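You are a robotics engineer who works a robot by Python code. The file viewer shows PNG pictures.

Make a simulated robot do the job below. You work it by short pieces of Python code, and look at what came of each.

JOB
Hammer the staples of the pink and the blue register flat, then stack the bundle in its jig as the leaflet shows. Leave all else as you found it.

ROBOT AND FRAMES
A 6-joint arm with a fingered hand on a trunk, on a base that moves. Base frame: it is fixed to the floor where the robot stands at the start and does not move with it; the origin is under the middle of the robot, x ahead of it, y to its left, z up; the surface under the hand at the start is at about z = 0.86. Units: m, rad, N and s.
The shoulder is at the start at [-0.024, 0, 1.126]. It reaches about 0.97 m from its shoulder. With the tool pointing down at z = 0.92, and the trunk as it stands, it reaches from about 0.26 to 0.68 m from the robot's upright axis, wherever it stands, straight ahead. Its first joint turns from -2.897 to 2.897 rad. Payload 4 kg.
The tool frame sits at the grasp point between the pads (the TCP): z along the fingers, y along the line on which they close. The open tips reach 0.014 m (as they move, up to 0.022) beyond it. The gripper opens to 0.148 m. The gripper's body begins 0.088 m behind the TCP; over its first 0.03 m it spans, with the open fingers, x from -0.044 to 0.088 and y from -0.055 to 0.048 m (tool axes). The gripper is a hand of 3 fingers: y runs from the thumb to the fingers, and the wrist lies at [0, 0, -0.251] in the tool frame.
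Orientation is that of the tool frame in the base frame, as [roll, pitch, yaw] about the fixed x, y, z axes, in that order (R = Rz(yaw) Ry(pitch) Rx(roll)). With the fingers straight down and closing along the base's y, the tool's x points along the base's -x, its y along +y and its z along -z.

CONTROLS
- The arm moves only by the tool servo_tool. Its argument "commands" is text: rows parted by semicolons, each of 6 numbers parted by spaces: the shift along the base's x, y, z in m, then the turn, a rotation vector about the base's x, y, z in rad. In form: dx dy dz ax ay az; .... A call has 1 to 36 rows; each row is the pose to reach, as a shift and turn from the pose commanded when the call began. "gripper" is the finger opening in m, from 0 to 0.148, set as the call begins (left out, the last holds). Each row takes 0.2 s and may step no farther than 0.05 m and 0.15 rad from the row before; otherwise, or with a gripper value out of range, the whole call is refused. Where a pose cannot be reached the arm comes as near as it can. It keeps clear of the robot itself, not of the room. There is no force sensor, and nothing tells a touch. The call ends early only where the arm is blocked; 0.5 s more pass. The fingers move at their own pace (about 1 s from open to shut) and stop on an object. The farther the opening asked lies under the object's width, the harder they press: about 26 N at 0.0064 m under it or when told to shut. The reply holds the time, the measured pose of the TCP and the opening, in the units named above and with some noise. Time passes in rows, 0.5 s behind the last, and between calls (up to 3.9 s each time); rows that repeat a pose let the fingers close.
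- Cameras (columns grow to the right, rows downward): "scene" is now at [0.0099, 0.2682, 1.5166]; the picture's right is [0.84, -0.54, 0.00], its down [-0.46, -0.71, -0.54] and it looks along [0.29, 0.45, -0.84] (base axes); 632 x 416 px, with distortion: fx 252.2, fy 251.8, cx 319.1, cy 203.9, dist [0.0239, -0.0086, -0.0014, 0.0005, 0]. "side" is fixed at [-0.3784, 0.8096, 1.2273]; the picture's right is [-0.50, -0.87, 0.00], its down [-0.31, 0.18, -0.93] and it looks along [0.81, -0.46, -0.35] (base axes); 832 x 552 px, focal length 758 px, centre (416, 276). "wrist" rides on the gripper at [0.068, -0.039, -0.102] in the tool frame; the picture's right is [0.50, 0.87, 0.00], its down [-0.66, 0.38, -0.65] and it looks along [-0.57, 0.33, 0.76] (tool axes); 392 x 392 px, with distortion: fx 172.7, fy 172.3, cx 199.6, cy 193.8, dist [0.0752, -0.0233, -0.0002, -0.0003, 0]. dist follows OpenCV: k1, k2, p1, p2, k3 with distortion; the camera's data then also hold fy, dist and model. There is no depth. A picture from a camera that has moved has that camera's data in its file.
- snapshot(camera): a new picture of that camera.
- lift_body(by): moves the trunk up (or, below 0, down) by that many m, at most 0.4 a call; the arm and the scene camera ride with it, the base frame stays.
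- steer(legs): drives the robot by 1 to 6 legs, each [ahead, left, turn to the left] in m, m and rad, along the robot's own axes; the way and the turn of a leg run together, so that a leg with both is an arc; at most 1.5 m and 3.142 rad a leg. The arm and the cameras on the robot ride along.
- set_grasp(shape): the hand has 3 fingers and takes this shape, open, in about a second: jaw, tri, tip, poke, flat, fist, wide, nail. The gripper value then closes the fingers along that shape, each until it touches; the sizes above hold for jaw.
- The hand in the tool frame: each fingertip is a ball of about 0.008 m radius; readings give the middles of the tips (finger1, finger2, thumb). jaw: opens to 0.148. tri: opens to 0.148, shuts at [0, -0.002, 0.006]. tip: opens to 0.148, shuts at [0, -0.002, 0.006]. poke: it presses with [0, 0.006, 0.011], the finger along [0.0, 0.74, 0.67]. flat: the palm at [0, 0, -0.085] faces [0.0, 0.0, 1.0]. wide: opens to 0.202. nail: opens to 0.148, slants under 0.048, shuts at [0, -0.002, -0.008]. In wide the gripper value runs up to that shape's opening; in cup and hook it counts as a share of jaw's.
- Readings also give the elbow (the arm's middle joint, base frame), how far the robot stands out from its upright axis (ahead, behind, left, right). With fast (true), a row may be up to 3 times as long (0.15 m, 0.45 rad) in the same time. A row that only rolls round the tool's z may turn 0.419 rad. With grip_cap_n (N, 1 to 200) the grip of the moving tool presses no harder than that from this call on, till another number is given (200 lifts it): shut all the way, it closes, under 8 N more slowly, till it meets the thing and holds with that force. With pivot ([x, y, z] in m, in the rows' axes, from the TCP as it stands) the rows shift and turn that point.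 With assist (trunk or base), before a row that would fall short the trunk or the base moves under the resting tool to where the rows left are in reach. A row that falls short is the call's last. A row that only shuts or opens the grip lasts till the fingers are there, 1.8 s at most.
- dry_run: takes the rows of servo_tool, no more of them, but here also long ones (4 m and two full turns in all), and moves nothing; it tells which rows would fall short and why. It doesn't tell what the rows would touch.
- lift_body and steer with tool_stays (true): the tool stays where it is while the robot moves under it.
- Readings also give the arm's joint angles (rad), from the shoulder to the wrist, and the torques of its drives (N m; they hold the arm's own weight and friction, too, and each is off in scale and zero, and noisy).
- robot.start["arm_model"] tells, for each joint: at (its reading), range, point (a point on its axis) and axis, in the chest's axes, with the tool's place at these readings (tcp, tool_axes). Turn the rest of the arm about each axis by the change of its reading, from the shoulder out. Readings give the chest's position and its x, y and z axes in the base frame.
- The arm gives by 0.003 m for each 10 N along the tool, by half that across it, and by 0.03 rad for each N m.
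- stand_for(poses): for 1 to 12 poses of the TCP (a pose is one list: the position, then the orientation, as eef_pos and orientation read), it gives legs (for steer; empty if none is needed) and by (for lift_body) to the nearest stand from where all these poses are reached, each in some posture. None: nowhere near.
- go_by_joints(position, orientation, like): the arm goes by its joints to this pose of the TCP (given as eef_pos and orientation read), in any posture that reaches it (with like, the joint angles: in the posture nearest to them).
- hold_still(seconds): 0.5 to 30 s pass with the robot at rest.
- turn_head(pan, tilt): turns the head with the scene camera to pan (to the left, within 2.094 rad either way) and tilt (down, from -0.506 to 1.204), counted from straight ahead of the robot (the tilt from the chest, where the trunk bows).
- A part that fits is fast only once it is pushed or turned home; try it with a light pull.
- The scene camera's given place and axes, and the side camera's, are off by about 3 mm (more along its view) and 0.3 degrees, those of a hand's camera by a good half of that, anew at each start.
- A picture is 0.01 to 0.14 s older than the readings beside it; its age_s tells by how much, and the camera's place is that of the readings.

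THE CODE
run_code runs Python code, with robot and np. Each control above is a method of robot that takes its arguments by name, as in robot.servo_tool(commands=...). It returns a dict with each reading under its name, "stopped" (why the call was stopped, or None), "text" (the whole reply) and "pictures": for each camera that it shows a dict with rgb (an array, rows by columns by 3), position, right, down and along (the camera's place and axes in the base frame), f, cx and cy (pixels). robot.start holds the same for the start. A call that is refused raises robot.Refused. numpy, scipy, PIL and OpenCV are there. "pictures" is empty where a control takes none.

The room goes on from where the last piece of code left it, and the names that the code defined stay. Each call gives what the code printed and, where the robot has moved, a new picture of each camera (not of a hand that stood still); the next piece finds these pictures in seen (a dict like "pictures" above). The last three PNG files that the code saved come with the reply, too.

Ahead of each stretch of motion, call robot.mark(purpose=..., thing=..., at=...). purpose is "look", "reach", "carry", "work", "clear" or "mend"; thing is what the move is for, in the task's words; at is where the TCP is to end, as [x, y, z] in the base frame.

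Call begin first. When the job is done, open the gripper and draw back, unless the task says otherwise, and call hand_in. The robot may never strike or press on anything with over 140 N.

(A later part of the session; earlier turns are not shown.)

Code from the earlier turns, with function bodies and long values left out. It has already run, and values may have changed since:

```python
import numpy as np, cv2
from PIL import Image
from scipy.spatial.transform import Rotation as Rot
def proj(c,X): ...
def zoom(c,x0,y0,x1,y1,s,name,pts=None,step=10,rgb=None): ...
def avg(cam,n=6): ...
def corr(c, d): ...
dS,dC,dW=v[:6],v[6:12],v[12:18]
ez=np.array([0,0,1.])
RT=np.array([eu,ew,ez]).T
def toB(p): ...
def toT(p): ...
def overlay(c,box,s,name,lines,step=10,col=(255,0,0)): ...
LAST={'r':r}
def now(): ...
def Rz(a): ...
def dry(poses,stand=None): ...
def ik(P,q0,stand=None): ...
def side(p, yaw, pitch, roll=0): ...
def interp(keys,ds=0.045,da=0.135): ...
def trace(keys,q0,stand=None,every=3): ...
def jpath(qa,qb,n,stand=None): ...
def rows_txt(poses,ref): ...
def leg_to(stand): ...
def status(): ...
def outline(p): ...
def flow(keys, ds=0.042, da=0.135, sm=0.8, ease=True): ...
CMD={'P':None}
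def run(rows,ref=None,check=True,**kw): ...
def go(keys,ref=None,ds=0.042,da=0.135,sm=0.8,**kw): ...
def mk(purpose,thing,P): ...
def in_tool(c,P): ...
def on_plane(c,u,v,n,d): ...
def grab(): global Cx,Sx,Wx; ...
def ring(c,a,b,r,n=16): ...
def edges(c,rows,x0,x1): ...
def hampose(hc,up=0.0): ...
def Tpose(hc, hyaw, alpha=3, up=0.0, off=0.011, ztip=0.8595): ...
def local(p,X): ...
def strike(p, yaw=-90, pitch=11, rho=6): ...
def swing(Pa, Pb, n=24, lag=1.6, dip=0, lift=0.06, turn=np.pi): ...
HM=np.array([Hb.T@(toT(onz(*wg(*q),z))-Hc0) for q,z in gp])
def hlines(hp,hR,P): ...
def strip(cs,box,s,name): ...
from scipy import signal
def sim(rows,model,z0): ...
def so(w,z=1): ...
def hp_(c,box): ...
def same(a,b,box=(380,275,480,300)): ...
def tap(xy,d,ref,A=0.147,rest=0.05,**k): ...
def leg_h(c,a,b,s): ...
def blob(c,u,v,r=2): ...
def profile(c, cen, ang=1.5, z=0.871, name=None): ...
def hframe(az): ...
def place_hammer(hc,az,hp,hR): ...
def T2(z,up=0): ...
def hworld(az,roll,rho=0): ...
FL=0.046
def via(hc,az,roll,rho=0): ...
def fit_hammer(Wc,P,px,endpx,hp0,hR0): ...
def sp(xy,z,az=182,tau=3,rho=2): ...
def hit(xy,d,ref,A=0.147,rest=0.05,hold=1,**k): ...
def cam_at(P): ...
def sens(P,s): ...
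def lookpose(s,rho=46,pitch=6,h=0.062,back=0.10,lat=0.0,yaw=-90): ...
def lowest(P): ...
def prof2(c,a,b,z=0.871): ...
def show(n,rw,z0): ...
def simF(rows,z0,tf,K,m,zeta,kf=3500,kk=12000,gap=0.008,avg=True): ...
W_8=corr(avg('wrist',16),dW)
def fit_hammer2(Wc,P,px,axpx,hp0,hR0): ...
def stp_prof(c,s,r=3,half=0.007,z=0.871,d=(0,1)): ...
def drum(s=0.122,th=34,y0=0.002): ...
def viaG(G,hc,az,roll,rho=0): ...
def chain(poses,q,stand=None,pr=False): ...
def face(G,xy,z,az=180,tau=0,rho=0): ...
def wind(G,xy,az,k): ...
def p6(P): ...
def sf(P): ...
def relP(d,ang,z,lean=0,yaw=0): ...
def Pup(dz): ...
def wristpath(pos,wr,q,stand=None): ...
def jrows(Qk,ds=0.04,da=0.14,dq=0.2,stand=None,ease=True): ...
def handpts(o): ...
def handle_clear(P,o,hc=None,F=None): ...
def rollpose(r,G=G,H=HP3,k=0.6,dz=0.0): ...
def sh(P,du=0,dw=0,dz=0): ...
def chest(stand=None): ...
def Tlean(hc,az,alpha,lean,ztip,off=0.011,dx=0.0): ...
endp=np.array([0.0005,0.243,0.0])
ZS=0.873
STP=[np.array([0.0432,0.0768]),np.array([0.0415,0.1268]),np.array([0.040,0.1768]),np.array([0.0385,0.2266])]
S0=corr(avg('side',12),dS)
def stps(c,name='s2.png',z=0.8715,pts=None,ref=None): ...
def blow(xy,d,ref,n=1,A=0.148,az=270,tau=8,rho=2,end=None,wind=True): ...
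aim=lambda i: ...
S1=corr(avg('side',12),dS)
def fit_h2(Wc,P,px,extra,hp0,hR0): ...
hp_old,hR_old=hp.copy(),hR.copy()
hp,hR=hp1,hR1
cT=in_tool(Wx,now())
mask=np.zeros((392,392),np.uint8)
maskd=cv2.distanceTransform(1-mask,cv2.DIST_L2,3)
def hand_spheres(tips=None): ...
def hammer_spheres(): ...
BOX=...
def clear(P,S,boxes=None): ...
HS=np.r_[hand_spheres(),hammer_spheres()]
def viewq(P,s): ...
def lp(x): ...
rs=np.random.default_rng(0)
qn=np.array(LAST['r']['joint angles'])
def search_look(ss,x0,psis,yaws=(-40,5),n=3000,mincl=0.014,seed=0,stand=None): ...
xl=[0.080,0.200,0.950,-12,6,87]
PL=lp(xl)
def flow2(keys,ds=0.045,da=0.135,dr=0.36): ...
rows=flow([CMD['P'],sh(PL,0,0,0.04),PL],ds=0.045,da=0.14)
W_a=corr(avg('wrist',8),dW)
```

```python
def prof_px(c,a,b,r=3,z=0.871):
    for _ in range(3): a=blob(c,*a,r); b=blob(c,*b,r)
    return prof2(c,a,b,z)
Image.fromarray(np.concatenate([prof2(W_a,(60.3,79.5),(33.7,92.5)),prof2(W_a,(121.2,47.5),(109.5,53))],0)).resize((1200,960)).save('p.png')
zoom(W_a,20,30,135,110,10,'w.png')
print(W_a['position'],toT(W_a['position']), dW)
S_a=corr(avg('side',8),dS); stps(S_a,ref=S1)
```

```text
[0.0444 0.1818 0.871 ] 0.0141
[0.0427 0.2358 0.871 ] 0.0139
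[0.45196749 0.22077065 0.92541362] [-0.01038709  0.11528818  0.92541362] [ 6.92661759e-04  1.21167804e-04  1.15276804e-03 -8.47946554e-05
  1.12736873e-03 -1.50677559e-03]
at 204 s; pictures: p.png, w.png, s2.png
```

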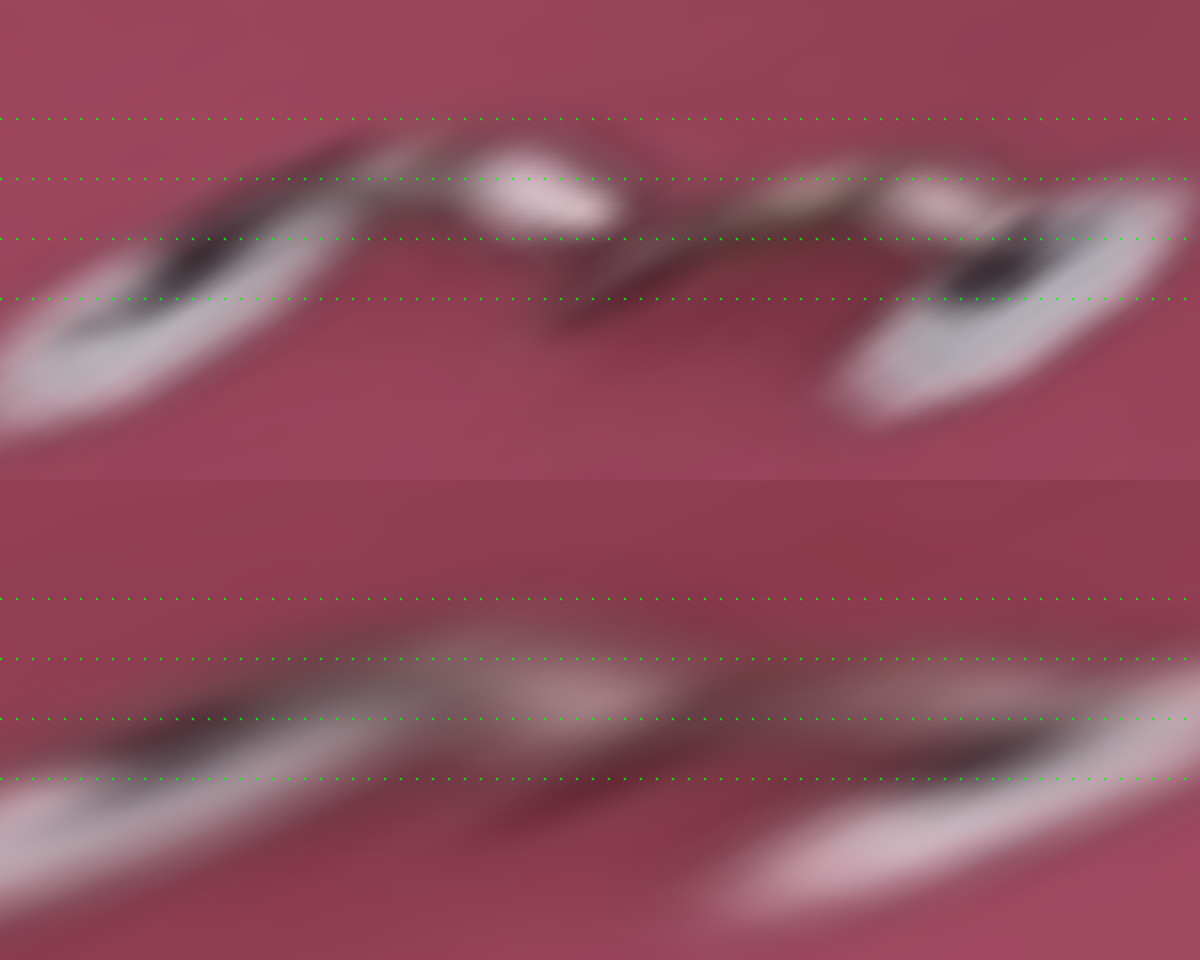

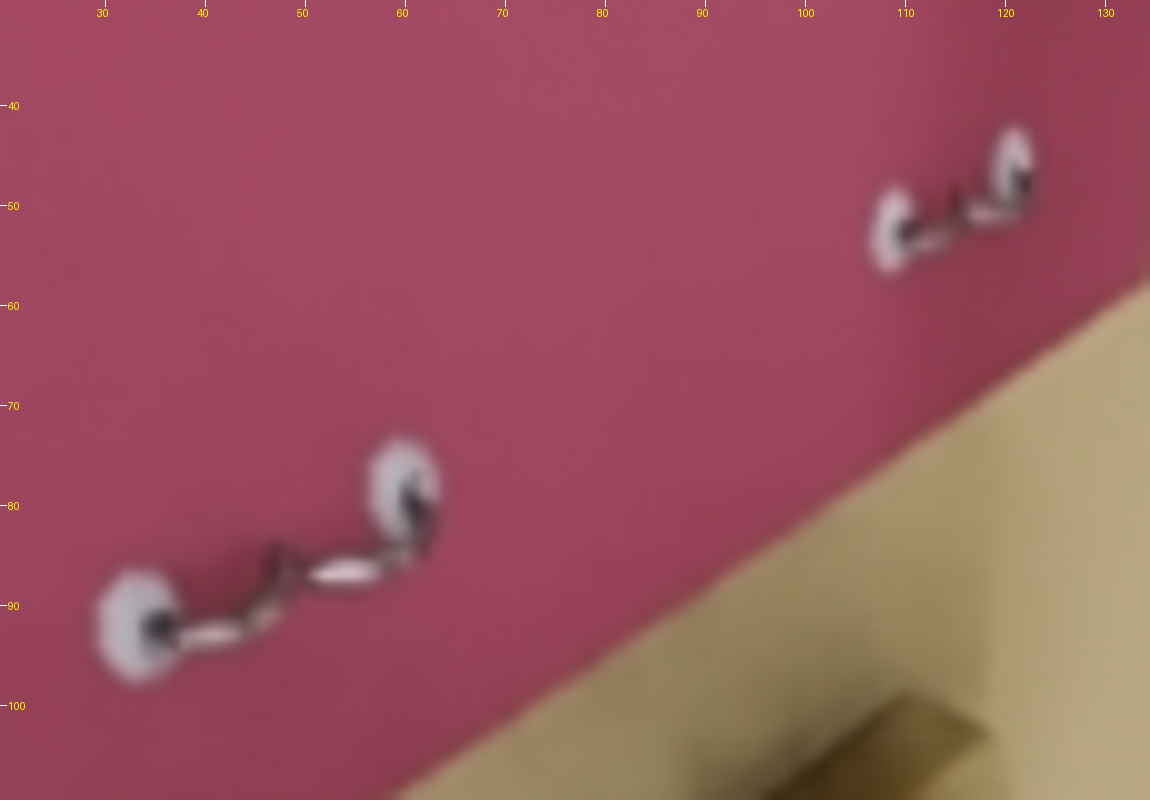

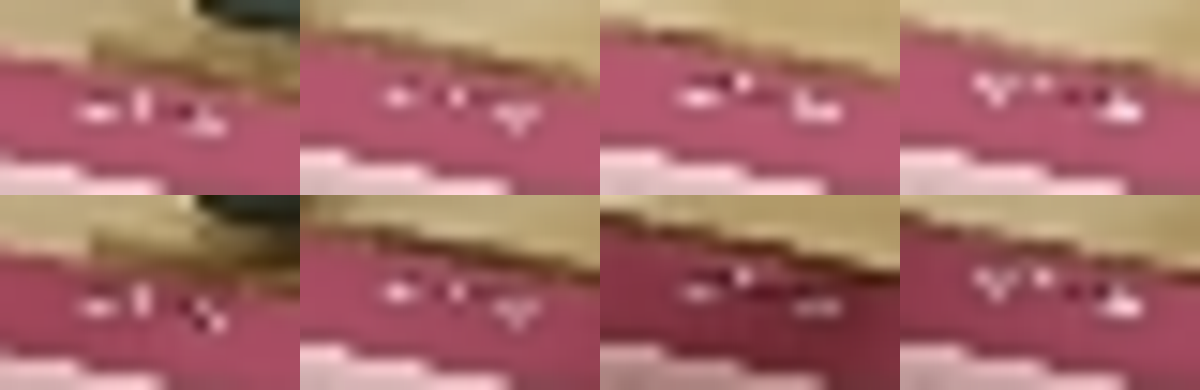

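```python
old=[np.array([0.0455, 0.0735]), np.array([0.0443, 0.123 ]), np.array([0.043 , 0.1735]), np.array([0.042 , 0.2228])]
for k in ['W_before','W_1','W_2','W_3','W_4','W_5','W_6','W_7','W_8','Wt','Wy']:
    c_=globals()[k]; o=[]
    for s in old:
        X=toB(np.array([[s[0],s[1]-0.007,0.871],[s[0],s[1]+0.007,0.871],[s[0],s[1],0.871],[s[0],s[1],0.874]]))
        if ((X-c_['position'])@c_['along']).min()<0.02: o.append(None); continue
        uv=proj(c_,X); d=uv[1]-uv[0]; n=np.array([-d[1],d[0]])/np.linalg.norm(d)
        o.append((uv[2].round().tolist(),round(abs((uv[3]-uv[2])@n),1)) if uv.min()>0 and uv.max()<392 else None)
    print(k,toT(c_['position']).round(3),o)
```

```text
W_before [-0.048  0.259  1.051] [([240.0, 261.0], np.float64(1.0)), ([213.0, 251.0], np.float64(1.1)), ([180.0, 239.0], np.float64(1.2)), ([142.0, 224.0], np.float64(1.3))]
W_1 [-0.046  0.262  1.046] [([237.0, 261.0], np.float64(1.0)), ([210.0, 250.0], np.float64(1.1)), ([178.0, 237.0], np.float64(1.2)), ([139.0, 221.0], np.float64(1.3))]
W_2 [-0.043  0.259  1.051] [([233.0, 262.0], np.float64(1.0)), ([206.0, 252.0], np.float64(1.1)), ([174.0, 239.0], np.float64(1.1)), ([135.0, 223.0], np.float64(1.3))]
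W_3 [-0.043  0.266  1.123] [([206.0, 272.0], np.float64(0.6)), ([182.0, 263.0], np.float64(0.7)), ([153.0, 254.0], np.float64(0.7)), ([120.0, 244.0], np.float64(0.8))]
W_4 [-0.054  0.261  1.037] [([220.0, 265.0], np.float64(1.2)), ([195.0, 252.0], np.float64(1.3)), ([163.0, 237.0], np.float64(1.4)), ([122.0, 218.0], np.float64(1.6))]
W_5 [-0.004  0.132  1.004] [None, ([105.0, 36.0], np.float64(2.3)), ([105.0, 130.0], np.float64(1.7)), ([103.0, 190.0], np.float64(1.4))]
W_6 [-0.045  0.262  1.063] [([235.0, 246.0], np.float64(0.9)), ([210.0, 236.0], np.float64(0.9)), ([179.0, 225.0], np.float64(1.0)), ([143.0, 211.0], np.float64(1.1))]
W_7 [-0.062  0.212  0.962] [([159.0, 231.0], np.float64(2.2)), ([137.0, 199.0], np.float64(2.7)), ([102.0, 148.0], np.float64(3.5)), ([40.0, 59.0], np.float64(4.8))]
W_8 [-0.064  0.211  0.963] [([157.0, 229.0], np.float64(2.2)), ([135.0, 197.0], np.float64(2.7)), ([100.0, 146.0], np.float64(3.5)), ([38.0, 57.0], np.float64(4.8))]
Wt [ 0.063 -0.343 -0.102] [None, None, None, None]
Wy [-0.043  0.266  1.123] [([206.0, 272.0], np.float64(0.6)), ([182.0, 263.0], np.float64(0.7)), ([153.0, 254.0], np.float64(0.7)), ([120.0, 244.0], np.float64(0.8))]
at 204 s; pictures: none, as the robot has not moved
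```

```python
ims=[]
for k in ('W_7','W_8'):
    ims.append(np.concatenate([stp_prof(globals()[k],old[i],2 if i<3 else 3) for i in (1,2,3)],0))
Image.fromarray(np.concatenate(ims,1)).save('p.png')
zoom(W_8,15,35,175,245,6,'w.png')
```

```text
[0.0488 0.1219 0.871 ] 0.0141
[0.0466 0.1723 0.871 ] 0.0141
[0.0449 0.2228 0.871 ] 0.0142
[0.0456 0.1234 0.871 ] 0.0209
[0.0446 0.1709 0.871 ] 0.0141
[0.0423 0.2219 0.871 ] 0.0144
at 204 s; pictures: p.png, w.png
```

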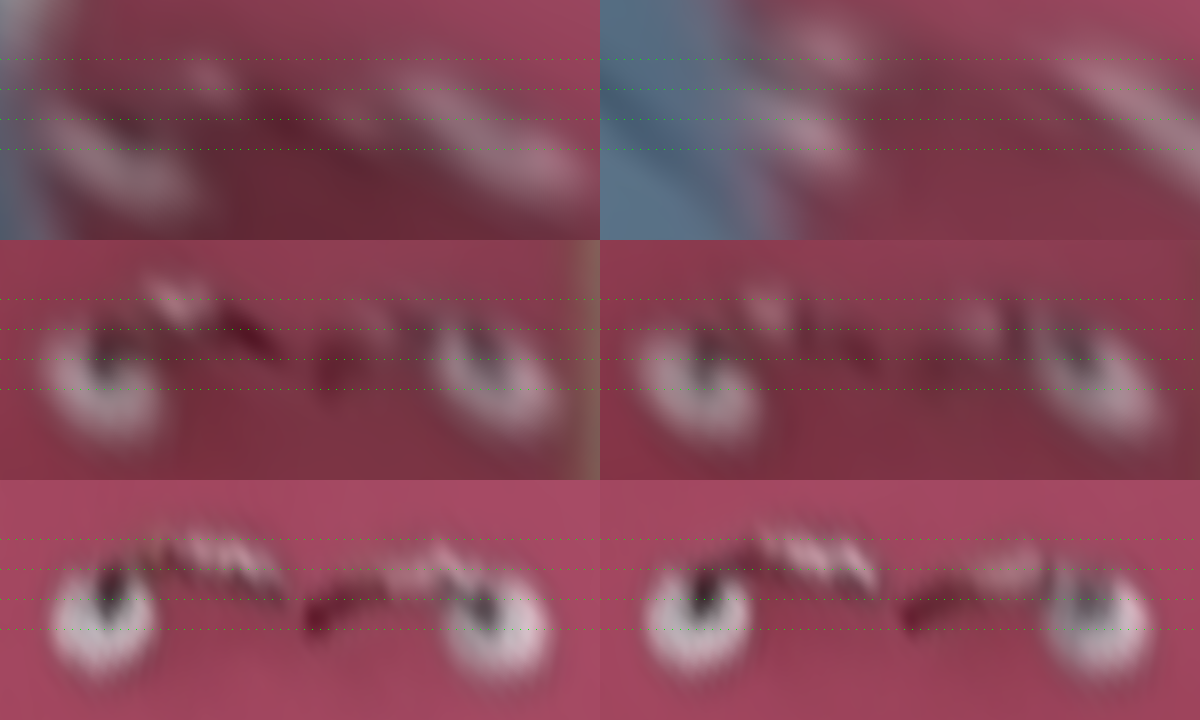

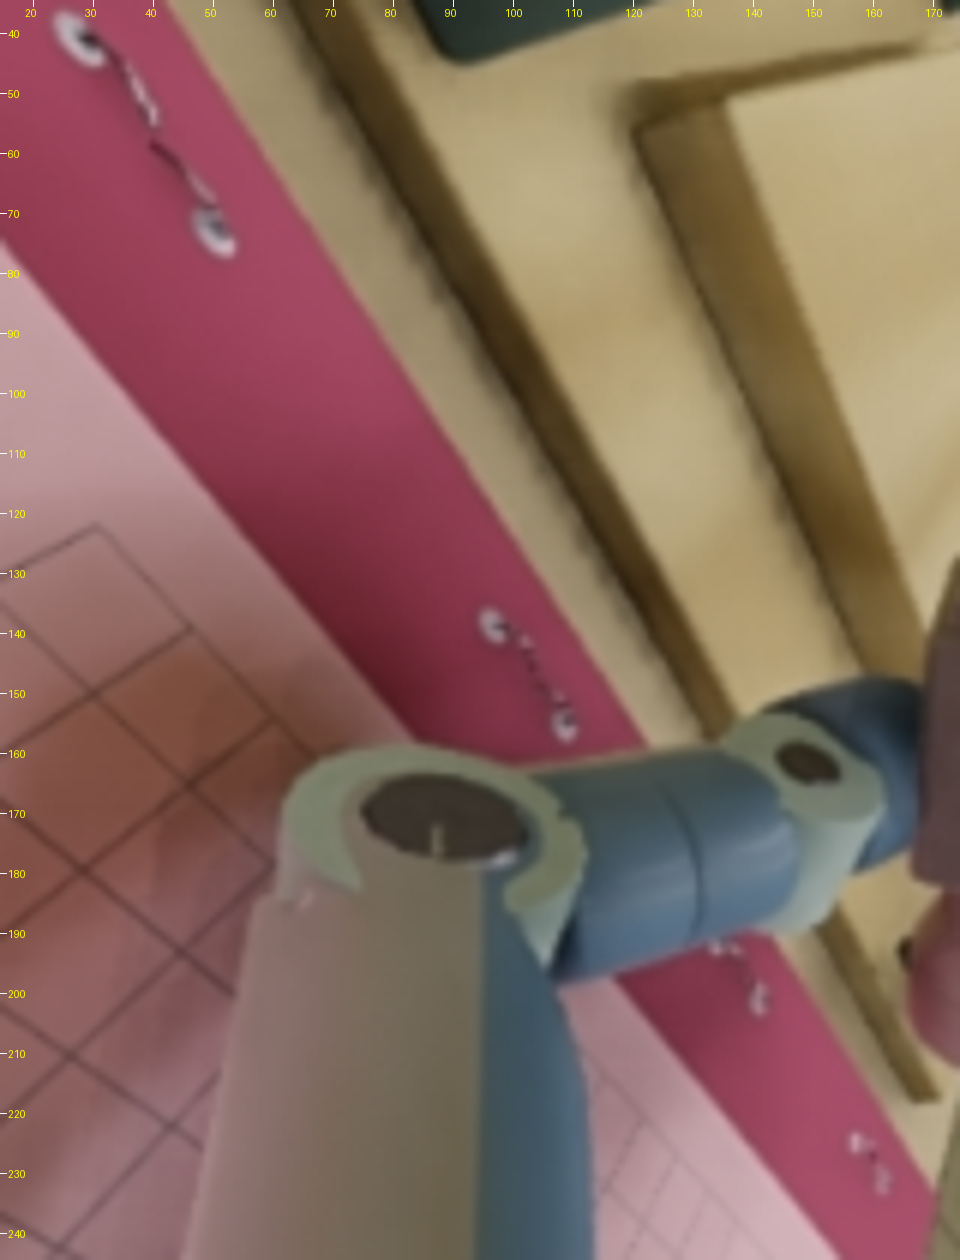

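```python
def shift(a,b,box):
    x0,y0,x1,y1=box
    A=cv2.GaussianBlur(a['rgb'][y0:y1,x0:x1].astype('f4').mean(2),(0,0),1.0); B=cv2.GaussianBlur(b['rgb'][y0:y1,x0:x1].astype('f4').mean(2),(0,0),1.0)
    M=np.eye(2,3,dtype='f4'); _,M=cv2.findTransformECC(A,B,M,cv2.MOTION_TRANSLATION); return M[:,2].round(3)
for nm,box in [('pink text',(335,240,425,290)),('pink left corner',(298,280,335,305)),('pink front corner',(425,310,470,340)),('blue text',(110,310,260,390)),('leaflet',(260,60,400,140))]:
    print(nm,shift(S0,S1,box),shift(S1,S_a,box))
d=np.abs(S0['rgb'].astype(int)-S1['rgb'].astype(int)).mean(2)
Image.fromarray(np.clip(d[180:350,280:680]*12,0,255).astype('u1')).resize((1200,510),Image.NEAREST).save('d.png')
```

```text
pink text [-0.633  0.527] [-0.416 -0.084]
pink left corner [0.215 0.453] [ 0.092 -0.124]
pink front corner [0.34  0.101] [-0.242 -0.012]
blue text [ 0.228 -0.031] [-0.412  0.101]
leaflet [0. 0.] [-0.003 -0.002]
at 204 s; pictures: d.png
```

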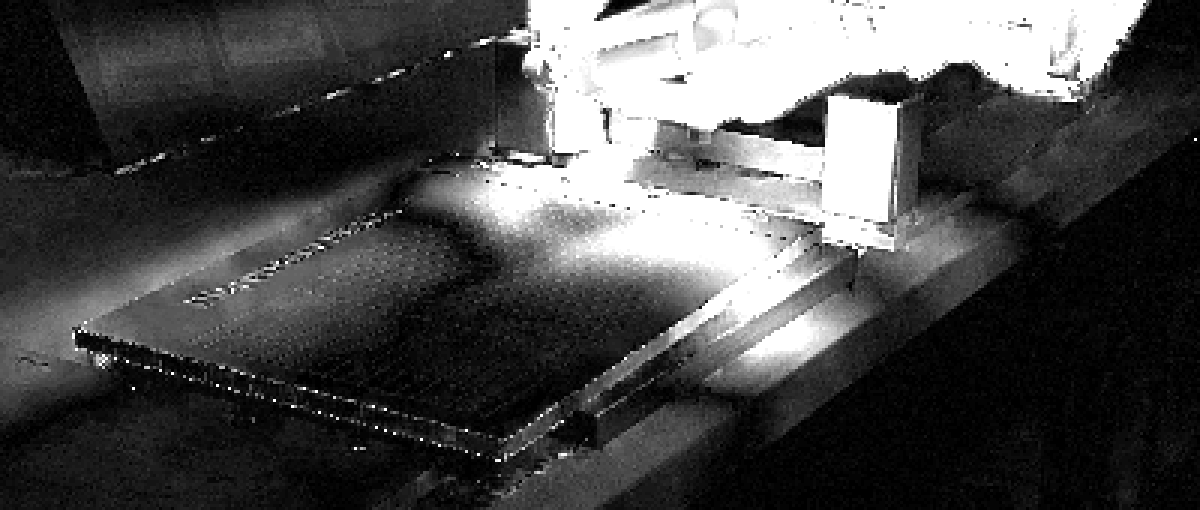

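```python
def hp_(c): 
    g=np.log(c['rgb'].astype('f4').mean(2)+5); return cv2.GaussianBlur(g,(0,0),0.8)-cv2.GaussianBlur(g,(0,0),2.0)
def shift(a,b,box):
    x0,y0,x1,y1=box; A=hp_(a);B=hp_(b); gx=cv2.Sobel((A+B)/2,-1,1,0)/8; gy=cv2.Sobel((A+B)/2,-1,0,1)/8
    s=np.s_[y0:y1,x0:x1]; return np.linalg.lstsq(np.c_[gx[s].ravel(),gy[s].ravel()],(A-B)[s].ravel(),rcond=None)[0].round(3)
for nm,box in [('pink text',(345,243,418,285)),('pink left corner',(298,280,335,305)),('pink front corner',(425,315,455,340)),('blue text',(110,310,260,390)),('leaflet',(260,60,400,140)),('post',(440,186,452,232))]:
    print(nm,shift(S0,S1,box),shift(S1,S_a,box))
```

```text
pink text [-0.028  0.015] [-0.006 -0.003]
pink left corner [-0.369 -0.015] [0.074 0.023]
pink front corner [0.035 0.055] [-0.033 -0.008]
blue text [ 0.002 -0.021] [-0.001  0.021]
leaflet [-0. -0.] [-0.  0.]
post [-0.006  0.029] [0.    0.111]
at 204 s; pictures: none, as the robot has not moved
```

```python
def dimg(a,b):
    A=np.log(a['rgb'].astype('f4').mean(2)+5)-np.log(b['rgb'].astype('f4').mean(2)+5); A=A-cv2.medianBlur(A,5)
    return np.clip(128+A[215:345,240:580]*1500,0,255).astype('u1')
Image.fromarray(np.concatenate([dimg(S0,S1),dimg(S1,S_a)],0)).resize((1190,910),Image.NEAREST).save('d.png')
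```

```text
at 204 s; pictures: d.png
```

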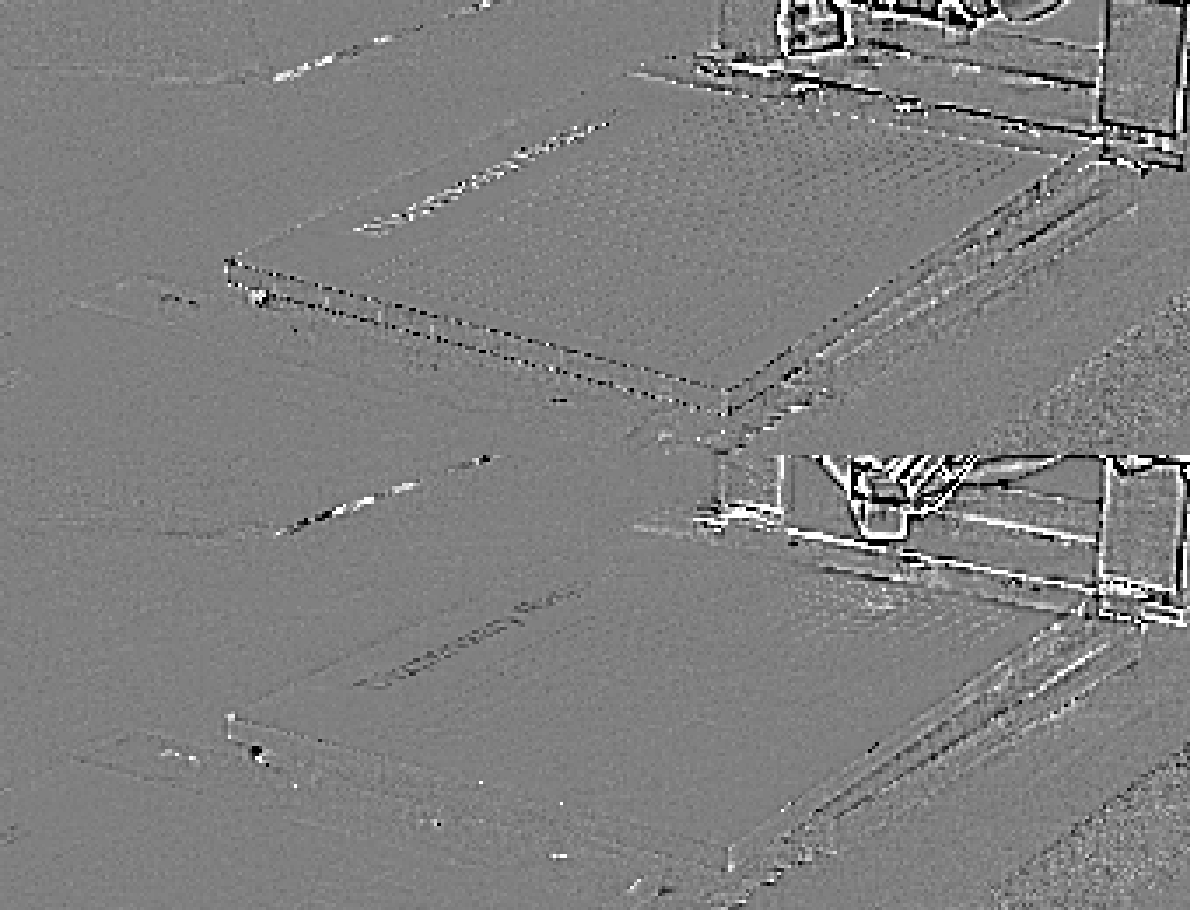

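```python
hp,hR=hp_old.copy(),hR_old.copy()
P=now(); overlay(W_a,(130,80,392,280),4,'w0.png',hlines(hp,hR,P))
PL1=sh(PL,0.0015,-0.05,0.001); print(clear(PL1,HS),ik(PL1,qn))
mk('look','staple of the pink register',PL1)
r=run(flow([CMD['P'],PL1],ds=0.04),CMD['P'])
W_b=corr(avg('wrist',8),dW)
zoom(W_b,10,10,150,115,8,'w.png')
```

```text
[(0.0143, 'pNLa', 31), (0.0145, 'pNLb', 31)] (array([ 0.56850376,  0.93961136,  0.        ,  1.67375913,  2.75182053,
        1.10255828, -2.86692956]), np.float64(2.281024360156307e-06))
t 204.7 stopped None | TCP [0.0811 0.1525 0.9513] z [ 0.205  0.973 -0.103] y [0.071 0.09  0.993] | grip 0.0387 [[0.021, 0.0112, 0.0046], [-0.0107, 0.0094, 0.0012], [0.0001, -0.0279, 0.0056]]
  base [-0.253 -0.506] 0.014 q [0.569, 0.942, 0.0, 1.665, 2.749, 1.098, -2.864] tau [1.61, -23.94, -0.32, -7.56, 0.28, 2.02, 0.02] chest z 1.1295
at 205 s; pictures: scene, wrist, side, w0.png, w.png
```

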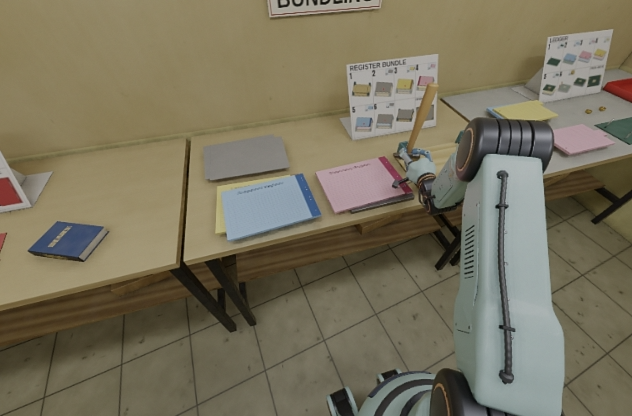

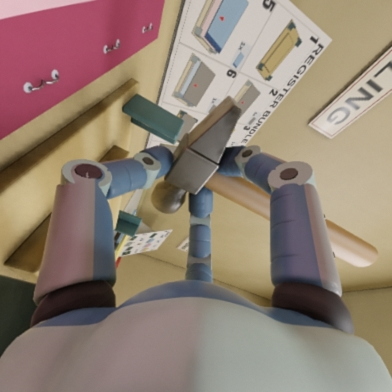

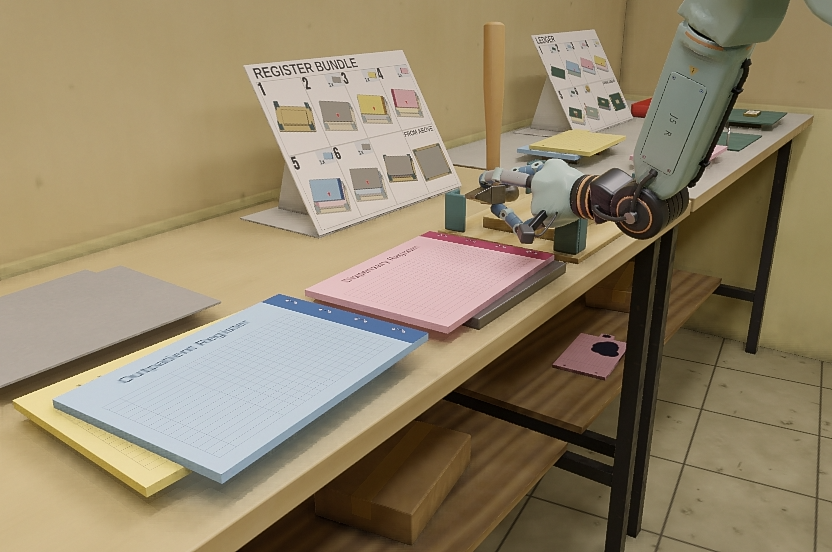

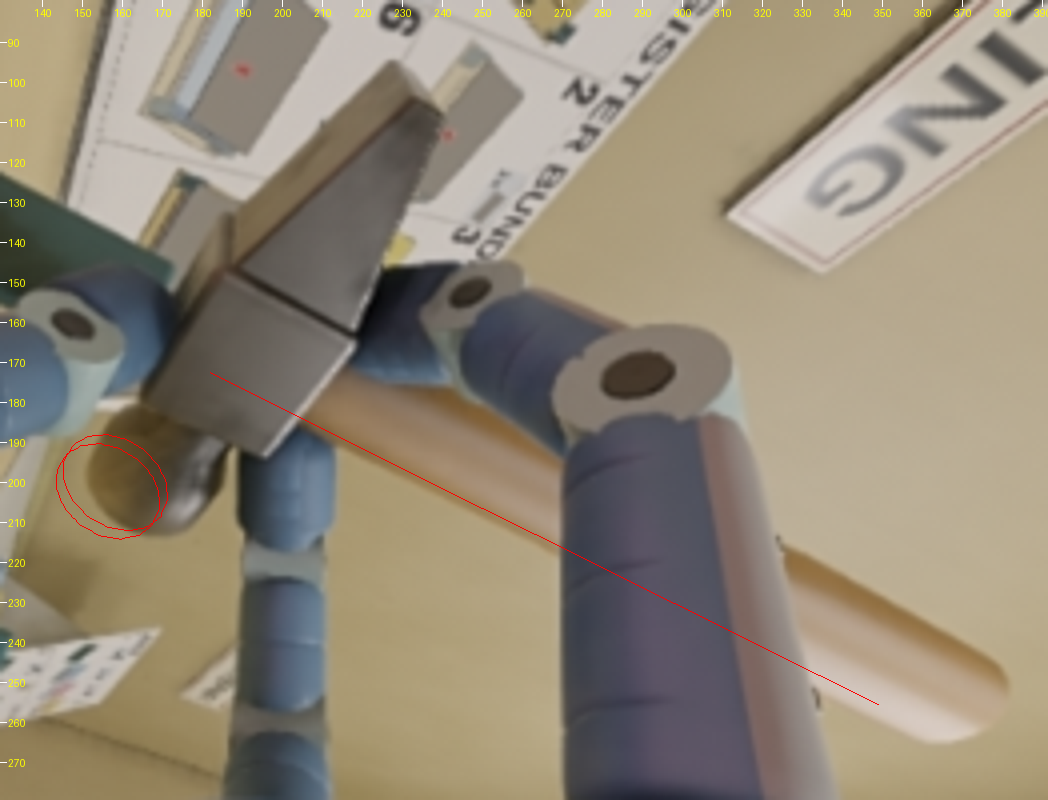

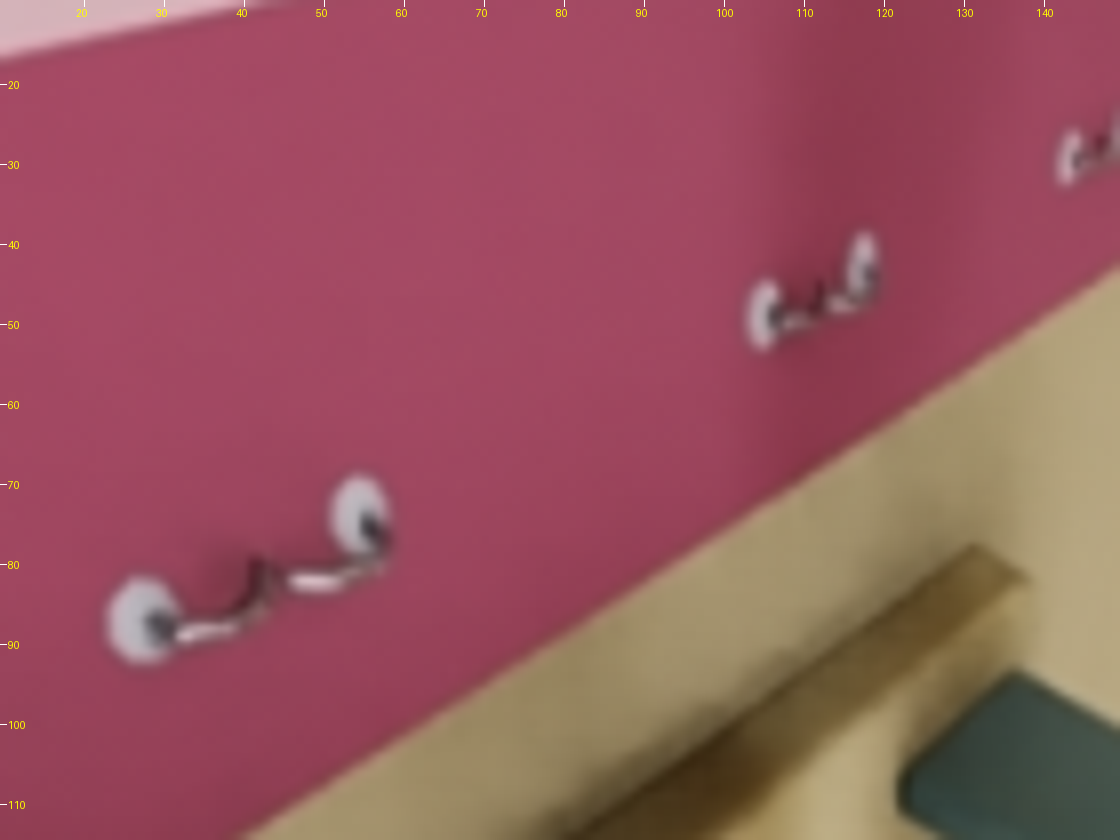

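```python
P_top=sp(aim(2),ZS+0.296-0.045,270,8,2); print(toT(P_top[0]).round(4))
def model(zeta,lag,t1=0,delay=0):
    w=2*zeta/(lag-t1-delay); den=np.polymul([1/w**2,2*zeta/w,1],[t1,1] if t1>0 else [1]); return signal.lti([1],den),delay
def sim2(rows,md,z0):
    m,delay=md; dt=0.002; t=np.arange(0,len(rows)*0.2+1.0,dt)
    c=np.interp(t-delay,np.arange(len(rows)+1)*0.2,[z0]+list(rows))
    k=int(0.1/dt); c=np.convolve(np.r_[np.full(k-1,z0),c],np.ones(k)/k,'valid')
    _,y,_=signal.lsim(m,c-z0,t); y=y+z0; vel=np.gradient(y,dt); i=np.where(y<0)[0]
    return round(-y.min()*1000,1),round(-vel[i[0]] if len(i) else 0,2),round((y[int((len(rows)*0.2+0.5)/dt)]-rows[-1])*1000,1),round(np.gradient(vel,dt).max(),1)
for zeta in (0.5,0.7,0.85,1.0):
    for t1,delay in ((0,0),(0,0.05),(0,0.1),(0.05,0),(0.1,0)):
        md=model(zeta,0.205,t1,delay)
        print(zeta,t1,delay,[sim2([-d+0.148,-d,-d+0.148,-d+0.296],md,-d+0.296) for d in (0.045,0.06)])
```

```text
[0.0489 0.1741 1.1759]
0.5 0 0 [(np.float64(-19.9), 0, np.float64(11.5), np.float64(3.7)), (np.float64(-4.9), 0, np.float64(11.5), np.float64(3.7))]
0.5 0 0.05 [(np.float64(6.4), np.float64(0.25), np.float64(37.0), np.float64(5.3)), (np.float64(21.4), np.float64(0.46), np.float64(37.0), np.float64(5.3))]
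0.5 0 0.1 [(np.float64(27.4), np.float64(0.62), np.float64(20.9), np.float64(8.0)), (np.float64(42.4), np.float64(0.73), np.float64(20.9), np.float64(8.0))]
0.5 0.05 0 [(np.float64(0.3), np.float64(0.05), np.float64(34.1), np.float64(5.0)), (np.float64(15.3), np.float64(0.38), np.float64(34.1), np.float64(5.0))]
0.5 0.1 0 [(np.float64(0.5), np.float64(0.07), np.float64(13.0), np.float64(6.0)), (np.float64(15.5), np.float64(0.42), np.float64(13.0), np.float64(6.0))]
0.7 0 0 [(np.float64(-24.4), 0, np.float64(7.2), np.float64(4.4)), (np.float64(-9.4), 0, np.float64(7.2), np.float64(4.4))]
0.7 0 0.05 [(np.float64(-5.4), 0, np.float64(8.3), np.float64(6.0)), (np.float64(9.6), np.float64(0.33), np.float64(8.3), np.float64(6.0))]
0.7 0 0.1 [(np.float64(11.0), np.float64(0.42), np.float64(3.0), np.float64(8.6)), (np.float64(26.0), np.float64(0.6), np.float64(3.0), np.float64(8.6))]
0.7 0.05 0 [(np.float64(-12.1), 0, np.float64(7.2), np.float64(5.4)), (np.float64(2.9), np.float64(0.17), np.float64(7.2), np.float64(5.4))]
0.7 0.1 0 [(np.float64(-15.4), 0, np.float64(-0.4), np.float64(5.8)), (np.float64(-0.4), 0, np.float64(-0.4), np.float64(5.8))]
0.85 0 0 [(np.float64(-29.9), 0, np.float64(-1.5), np.float64(4.7)), (np.float64(-14.9), 0, np.float64(-1.5), np.float64(4.7))]
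0.85 0 0.05 [(np.float64(-12.4), 0, np.float64(0.7), np.float64(6.3)), (np.float64(2.6), np.float64(0.17), np.float64(0.7), np.float64(6.3))]
0.85 0 0.1 [(np.float64(4.6), np.float64(0.27), np.float64(0.6), np.float64(8.8)), (np.float64(19.6), np.float64(0.54), np.float64(0.6), np.float64(8.8))]
0.85 0.05 0 [(np.float64(-19.2), 0, np.float64(-0.0), np.float64(5.5)), (np.float64(-4.2), 0, np.float64(-0.0), np.float64(5.5))]
0.85 0.1 0 [(np.float64(-21.4), 0, np.float64(-2.5), np.float64(5.6)), (np.float64(-6.4), 0, np.float64(-2.5), np.float64(5.6))]
1.0 0 0 [(np.float64(-34.4), 0, np.float64(-5.7), np.float64(4.9)), (np.float64(-19.4), 0, np.float64(-5.7), np.float64(4.9))]
1.0 0 0.05 [(np.float64(-17.2), 0, np.float64(-2.4), np.float64(6.5)), (np.float64(-2.2), 0, np.float64(-2.4), np.float64(6.5))]
1.0 0 0.1 [(np.float64(0.6), np.float64(0.09), np.float64(-0.5), np.float64(9.0)), (np.float64(15.6), np.float64(0.49), np.float64(-0.5), np.float64(9.0))]
1.0 0.05 0 [(np.float64(-24.0), 0, np.float64(-3.0), np.float64(5.5)), (np.float64(-9.0), 0, np.float64(-3.0), np.float64(5.5))]
1.0 0.1 0 [(np.float64(-25.1), 0, np.float64(-3.5), np.float64(5.5)), (np.float64(-10.1), 0, np.float64(-3.5), np.float64(5.5))]
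at 205 s; pictures: none, as the robot has not moved
```

```python
hp=hp_old+np.array([0.005,0.001,0.001]); hR=Rot.from_rotvec([0,0,np.radians(4)]).as_matrix()@hR_old
HS=np.r_[hand_spheres(),hammer_spheres()]
aim=lambda i: STP[i]+np.array([0,-0.003])
Ptop=sp(aim(2),ZS+0.296-0.057,270,6,5)
rows=flow([CMD['P'],sh(CMD['P'],0,0.005,0.04),Ptop],ds=0.047,da=0.14)
print(len(rows),min(clear(p,HS)[0] for p in rows))
mk('work','hammer the staples of the pink register',sp(aim(2),ZS,270,6,5))
r=run(rows,CMD['P']); print(toT(Ptop[0]).round(4))
grab(); P=now()
overlay(Sx,(440,0,600,110),7,'s.png',hlines(hp,hR,P))
overlay(Wx,(130,90,392,310),4,'w.png',hlines(hp,hR,P))
```

```text
11 (0.0325, 'pNLa', 32)
t 207.4 stopped None | TCP [0.046  0.1724 1.1601] z [ 0.091  0.969 -0.231] y [ 0.969 -0.032  0.244] | grip 0.0387 [[0.0179, 0.0128, 0.0047], [-0.0146, 0.0061, 0.0008], [0.0, -0.0289, 0.0052]]
  base [-0.253 -0.506] 0.014 q [0.572, 0.496, 0.0, 1.655, 2.306, 0.648, -1.138] tau [1.84, -21.92, -0.39, -10.05, 0.71, 1.65, -0.21] chest z 1.1295
[0.0459 0.1694 1.1603]
at 207 s; pictures: scene, wrist, side, s.png, w.png
```

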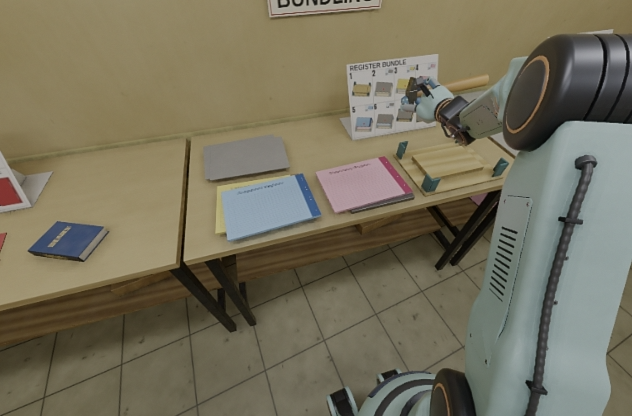

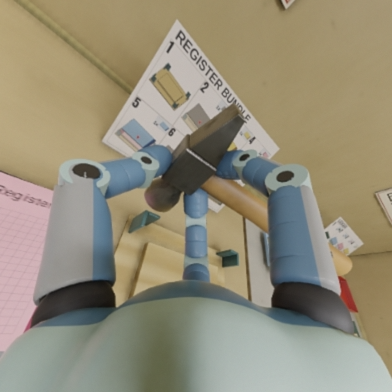

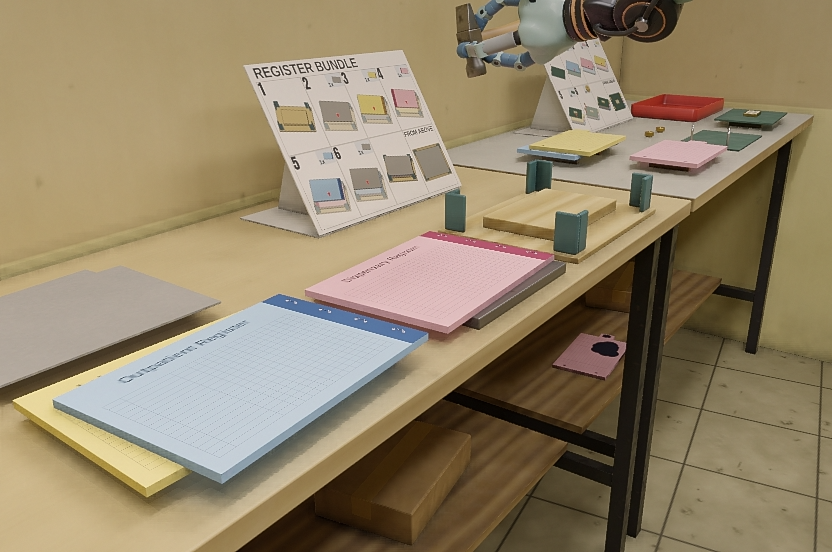

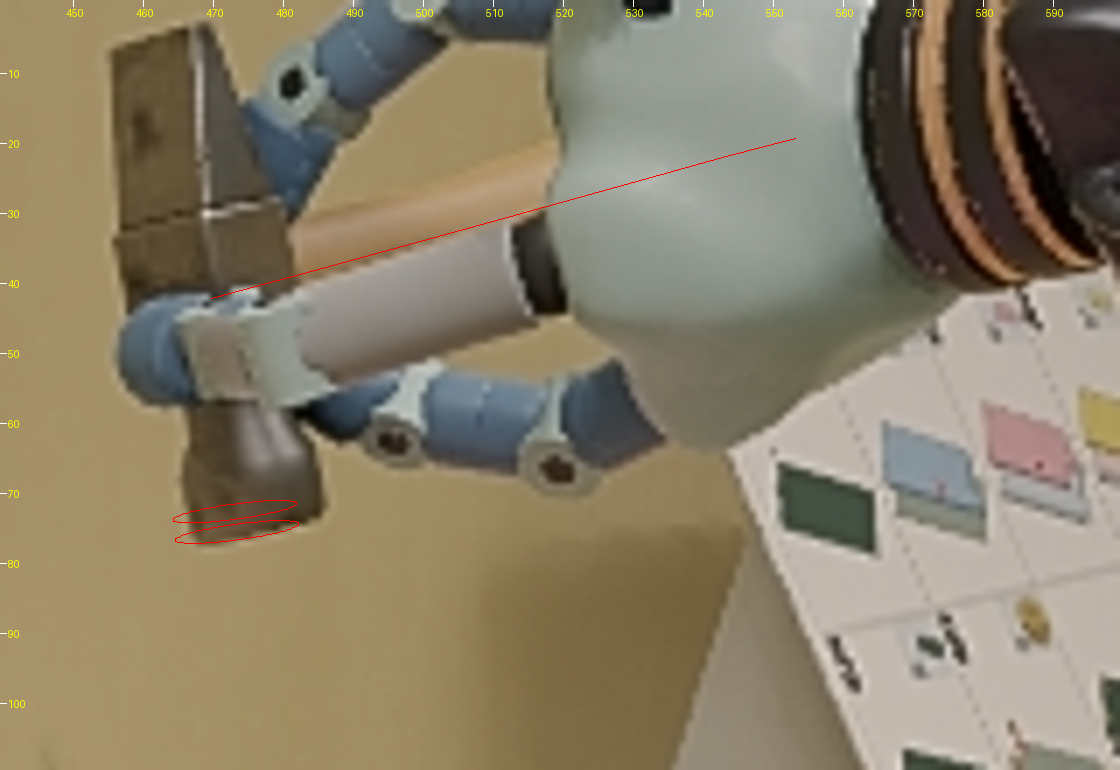

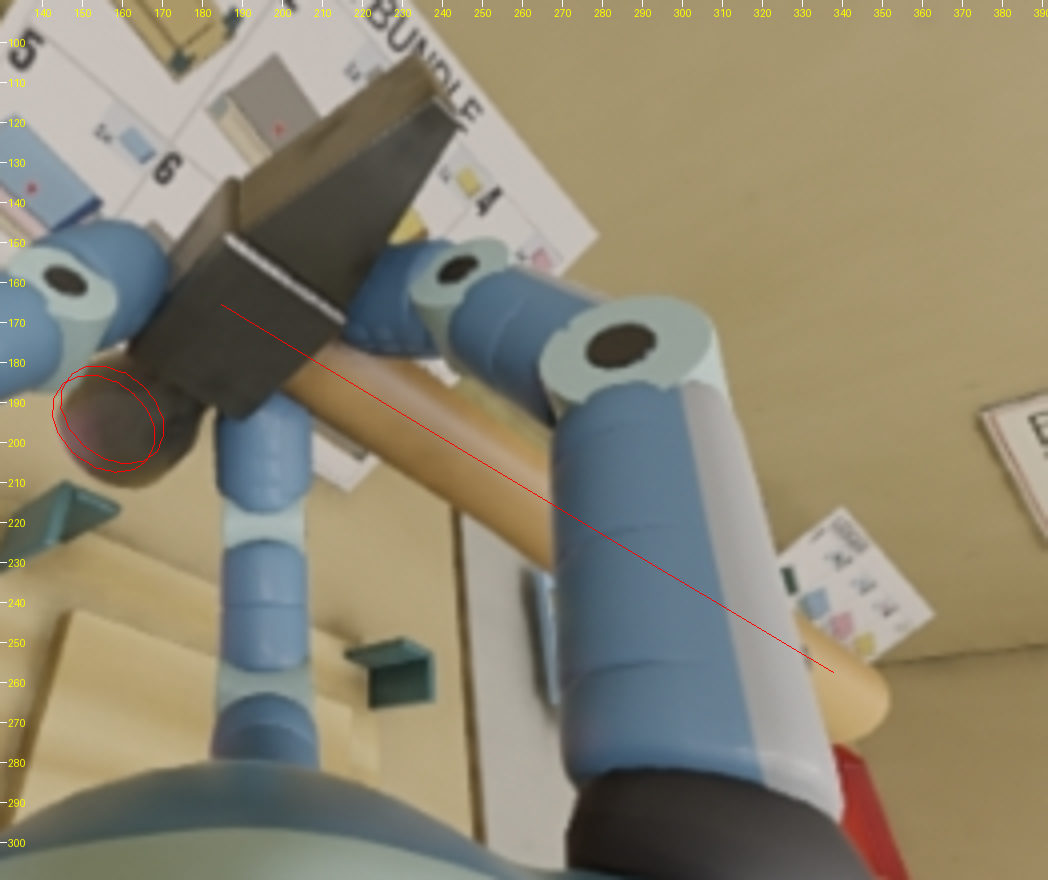

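```python
px=[(186.5,149.3),(216.5,170.3),(189.3,195.3),(162,178.3),(239.3,114.5),(244.5,120),(233.8,103.5),(188,134.3)]
hp1,hR1,res=fit_h2(Wx,P,px,[(Wx,endp,(344,263)),(Sx,(FL,0,0),(476.5,75.5)),(Sx,HM[4],(467.5,3.5)),(Sx,HM[6],(455.3,7)),(Sx,HM[0],(468.7,30.3)),(Sx,HM[7],(455.8,34))],hp,hR)
print(hp1.round(4),hR1.round(3),res, np.degrees(Rot.from_matrix(hR_old.T@hR1).as_rotvec()).round(1))
overlay(Sx,(440,0,600,110),7,'s.png',hlines(hp1,hR1,P))
overlay(Wx,(130,90,392,310),4,'w.png',hlines(hp1,hR1,P))
print('face',toT(P[0]+P[1]@(hp1+FL*hR1[:,0])).round(4), 'axis', (RT.T@P[1]@hR1[:,0]).round(3))
```

```text
[ 0.0033 -0.0092  0.0091] [[-0.989 -0.14  -0.054]
 [-0.141  0.99   0.007]
 [ 0.052  0.014 -0.999]] [ 1.2 -0.5 -0.1 -1.2  0.9 -0.2 -0.7  0.6 -1.3  0.2  0.2  0.6 -0.6 -0.4
  0.1  0.1  0.4  0.6  0.2 -0.5  0.7  0.1 -0.2  0.9 -0.2  0.9 -0.4  0.5
 -0.5  0.8 -0.6] [ 3.3 -4.8 -3.3]
face [0.0416 0.1737 1.1139] axis [ 0.095 -0.188 -0.978]
at 207 s; pictures: s.png, w.png
```

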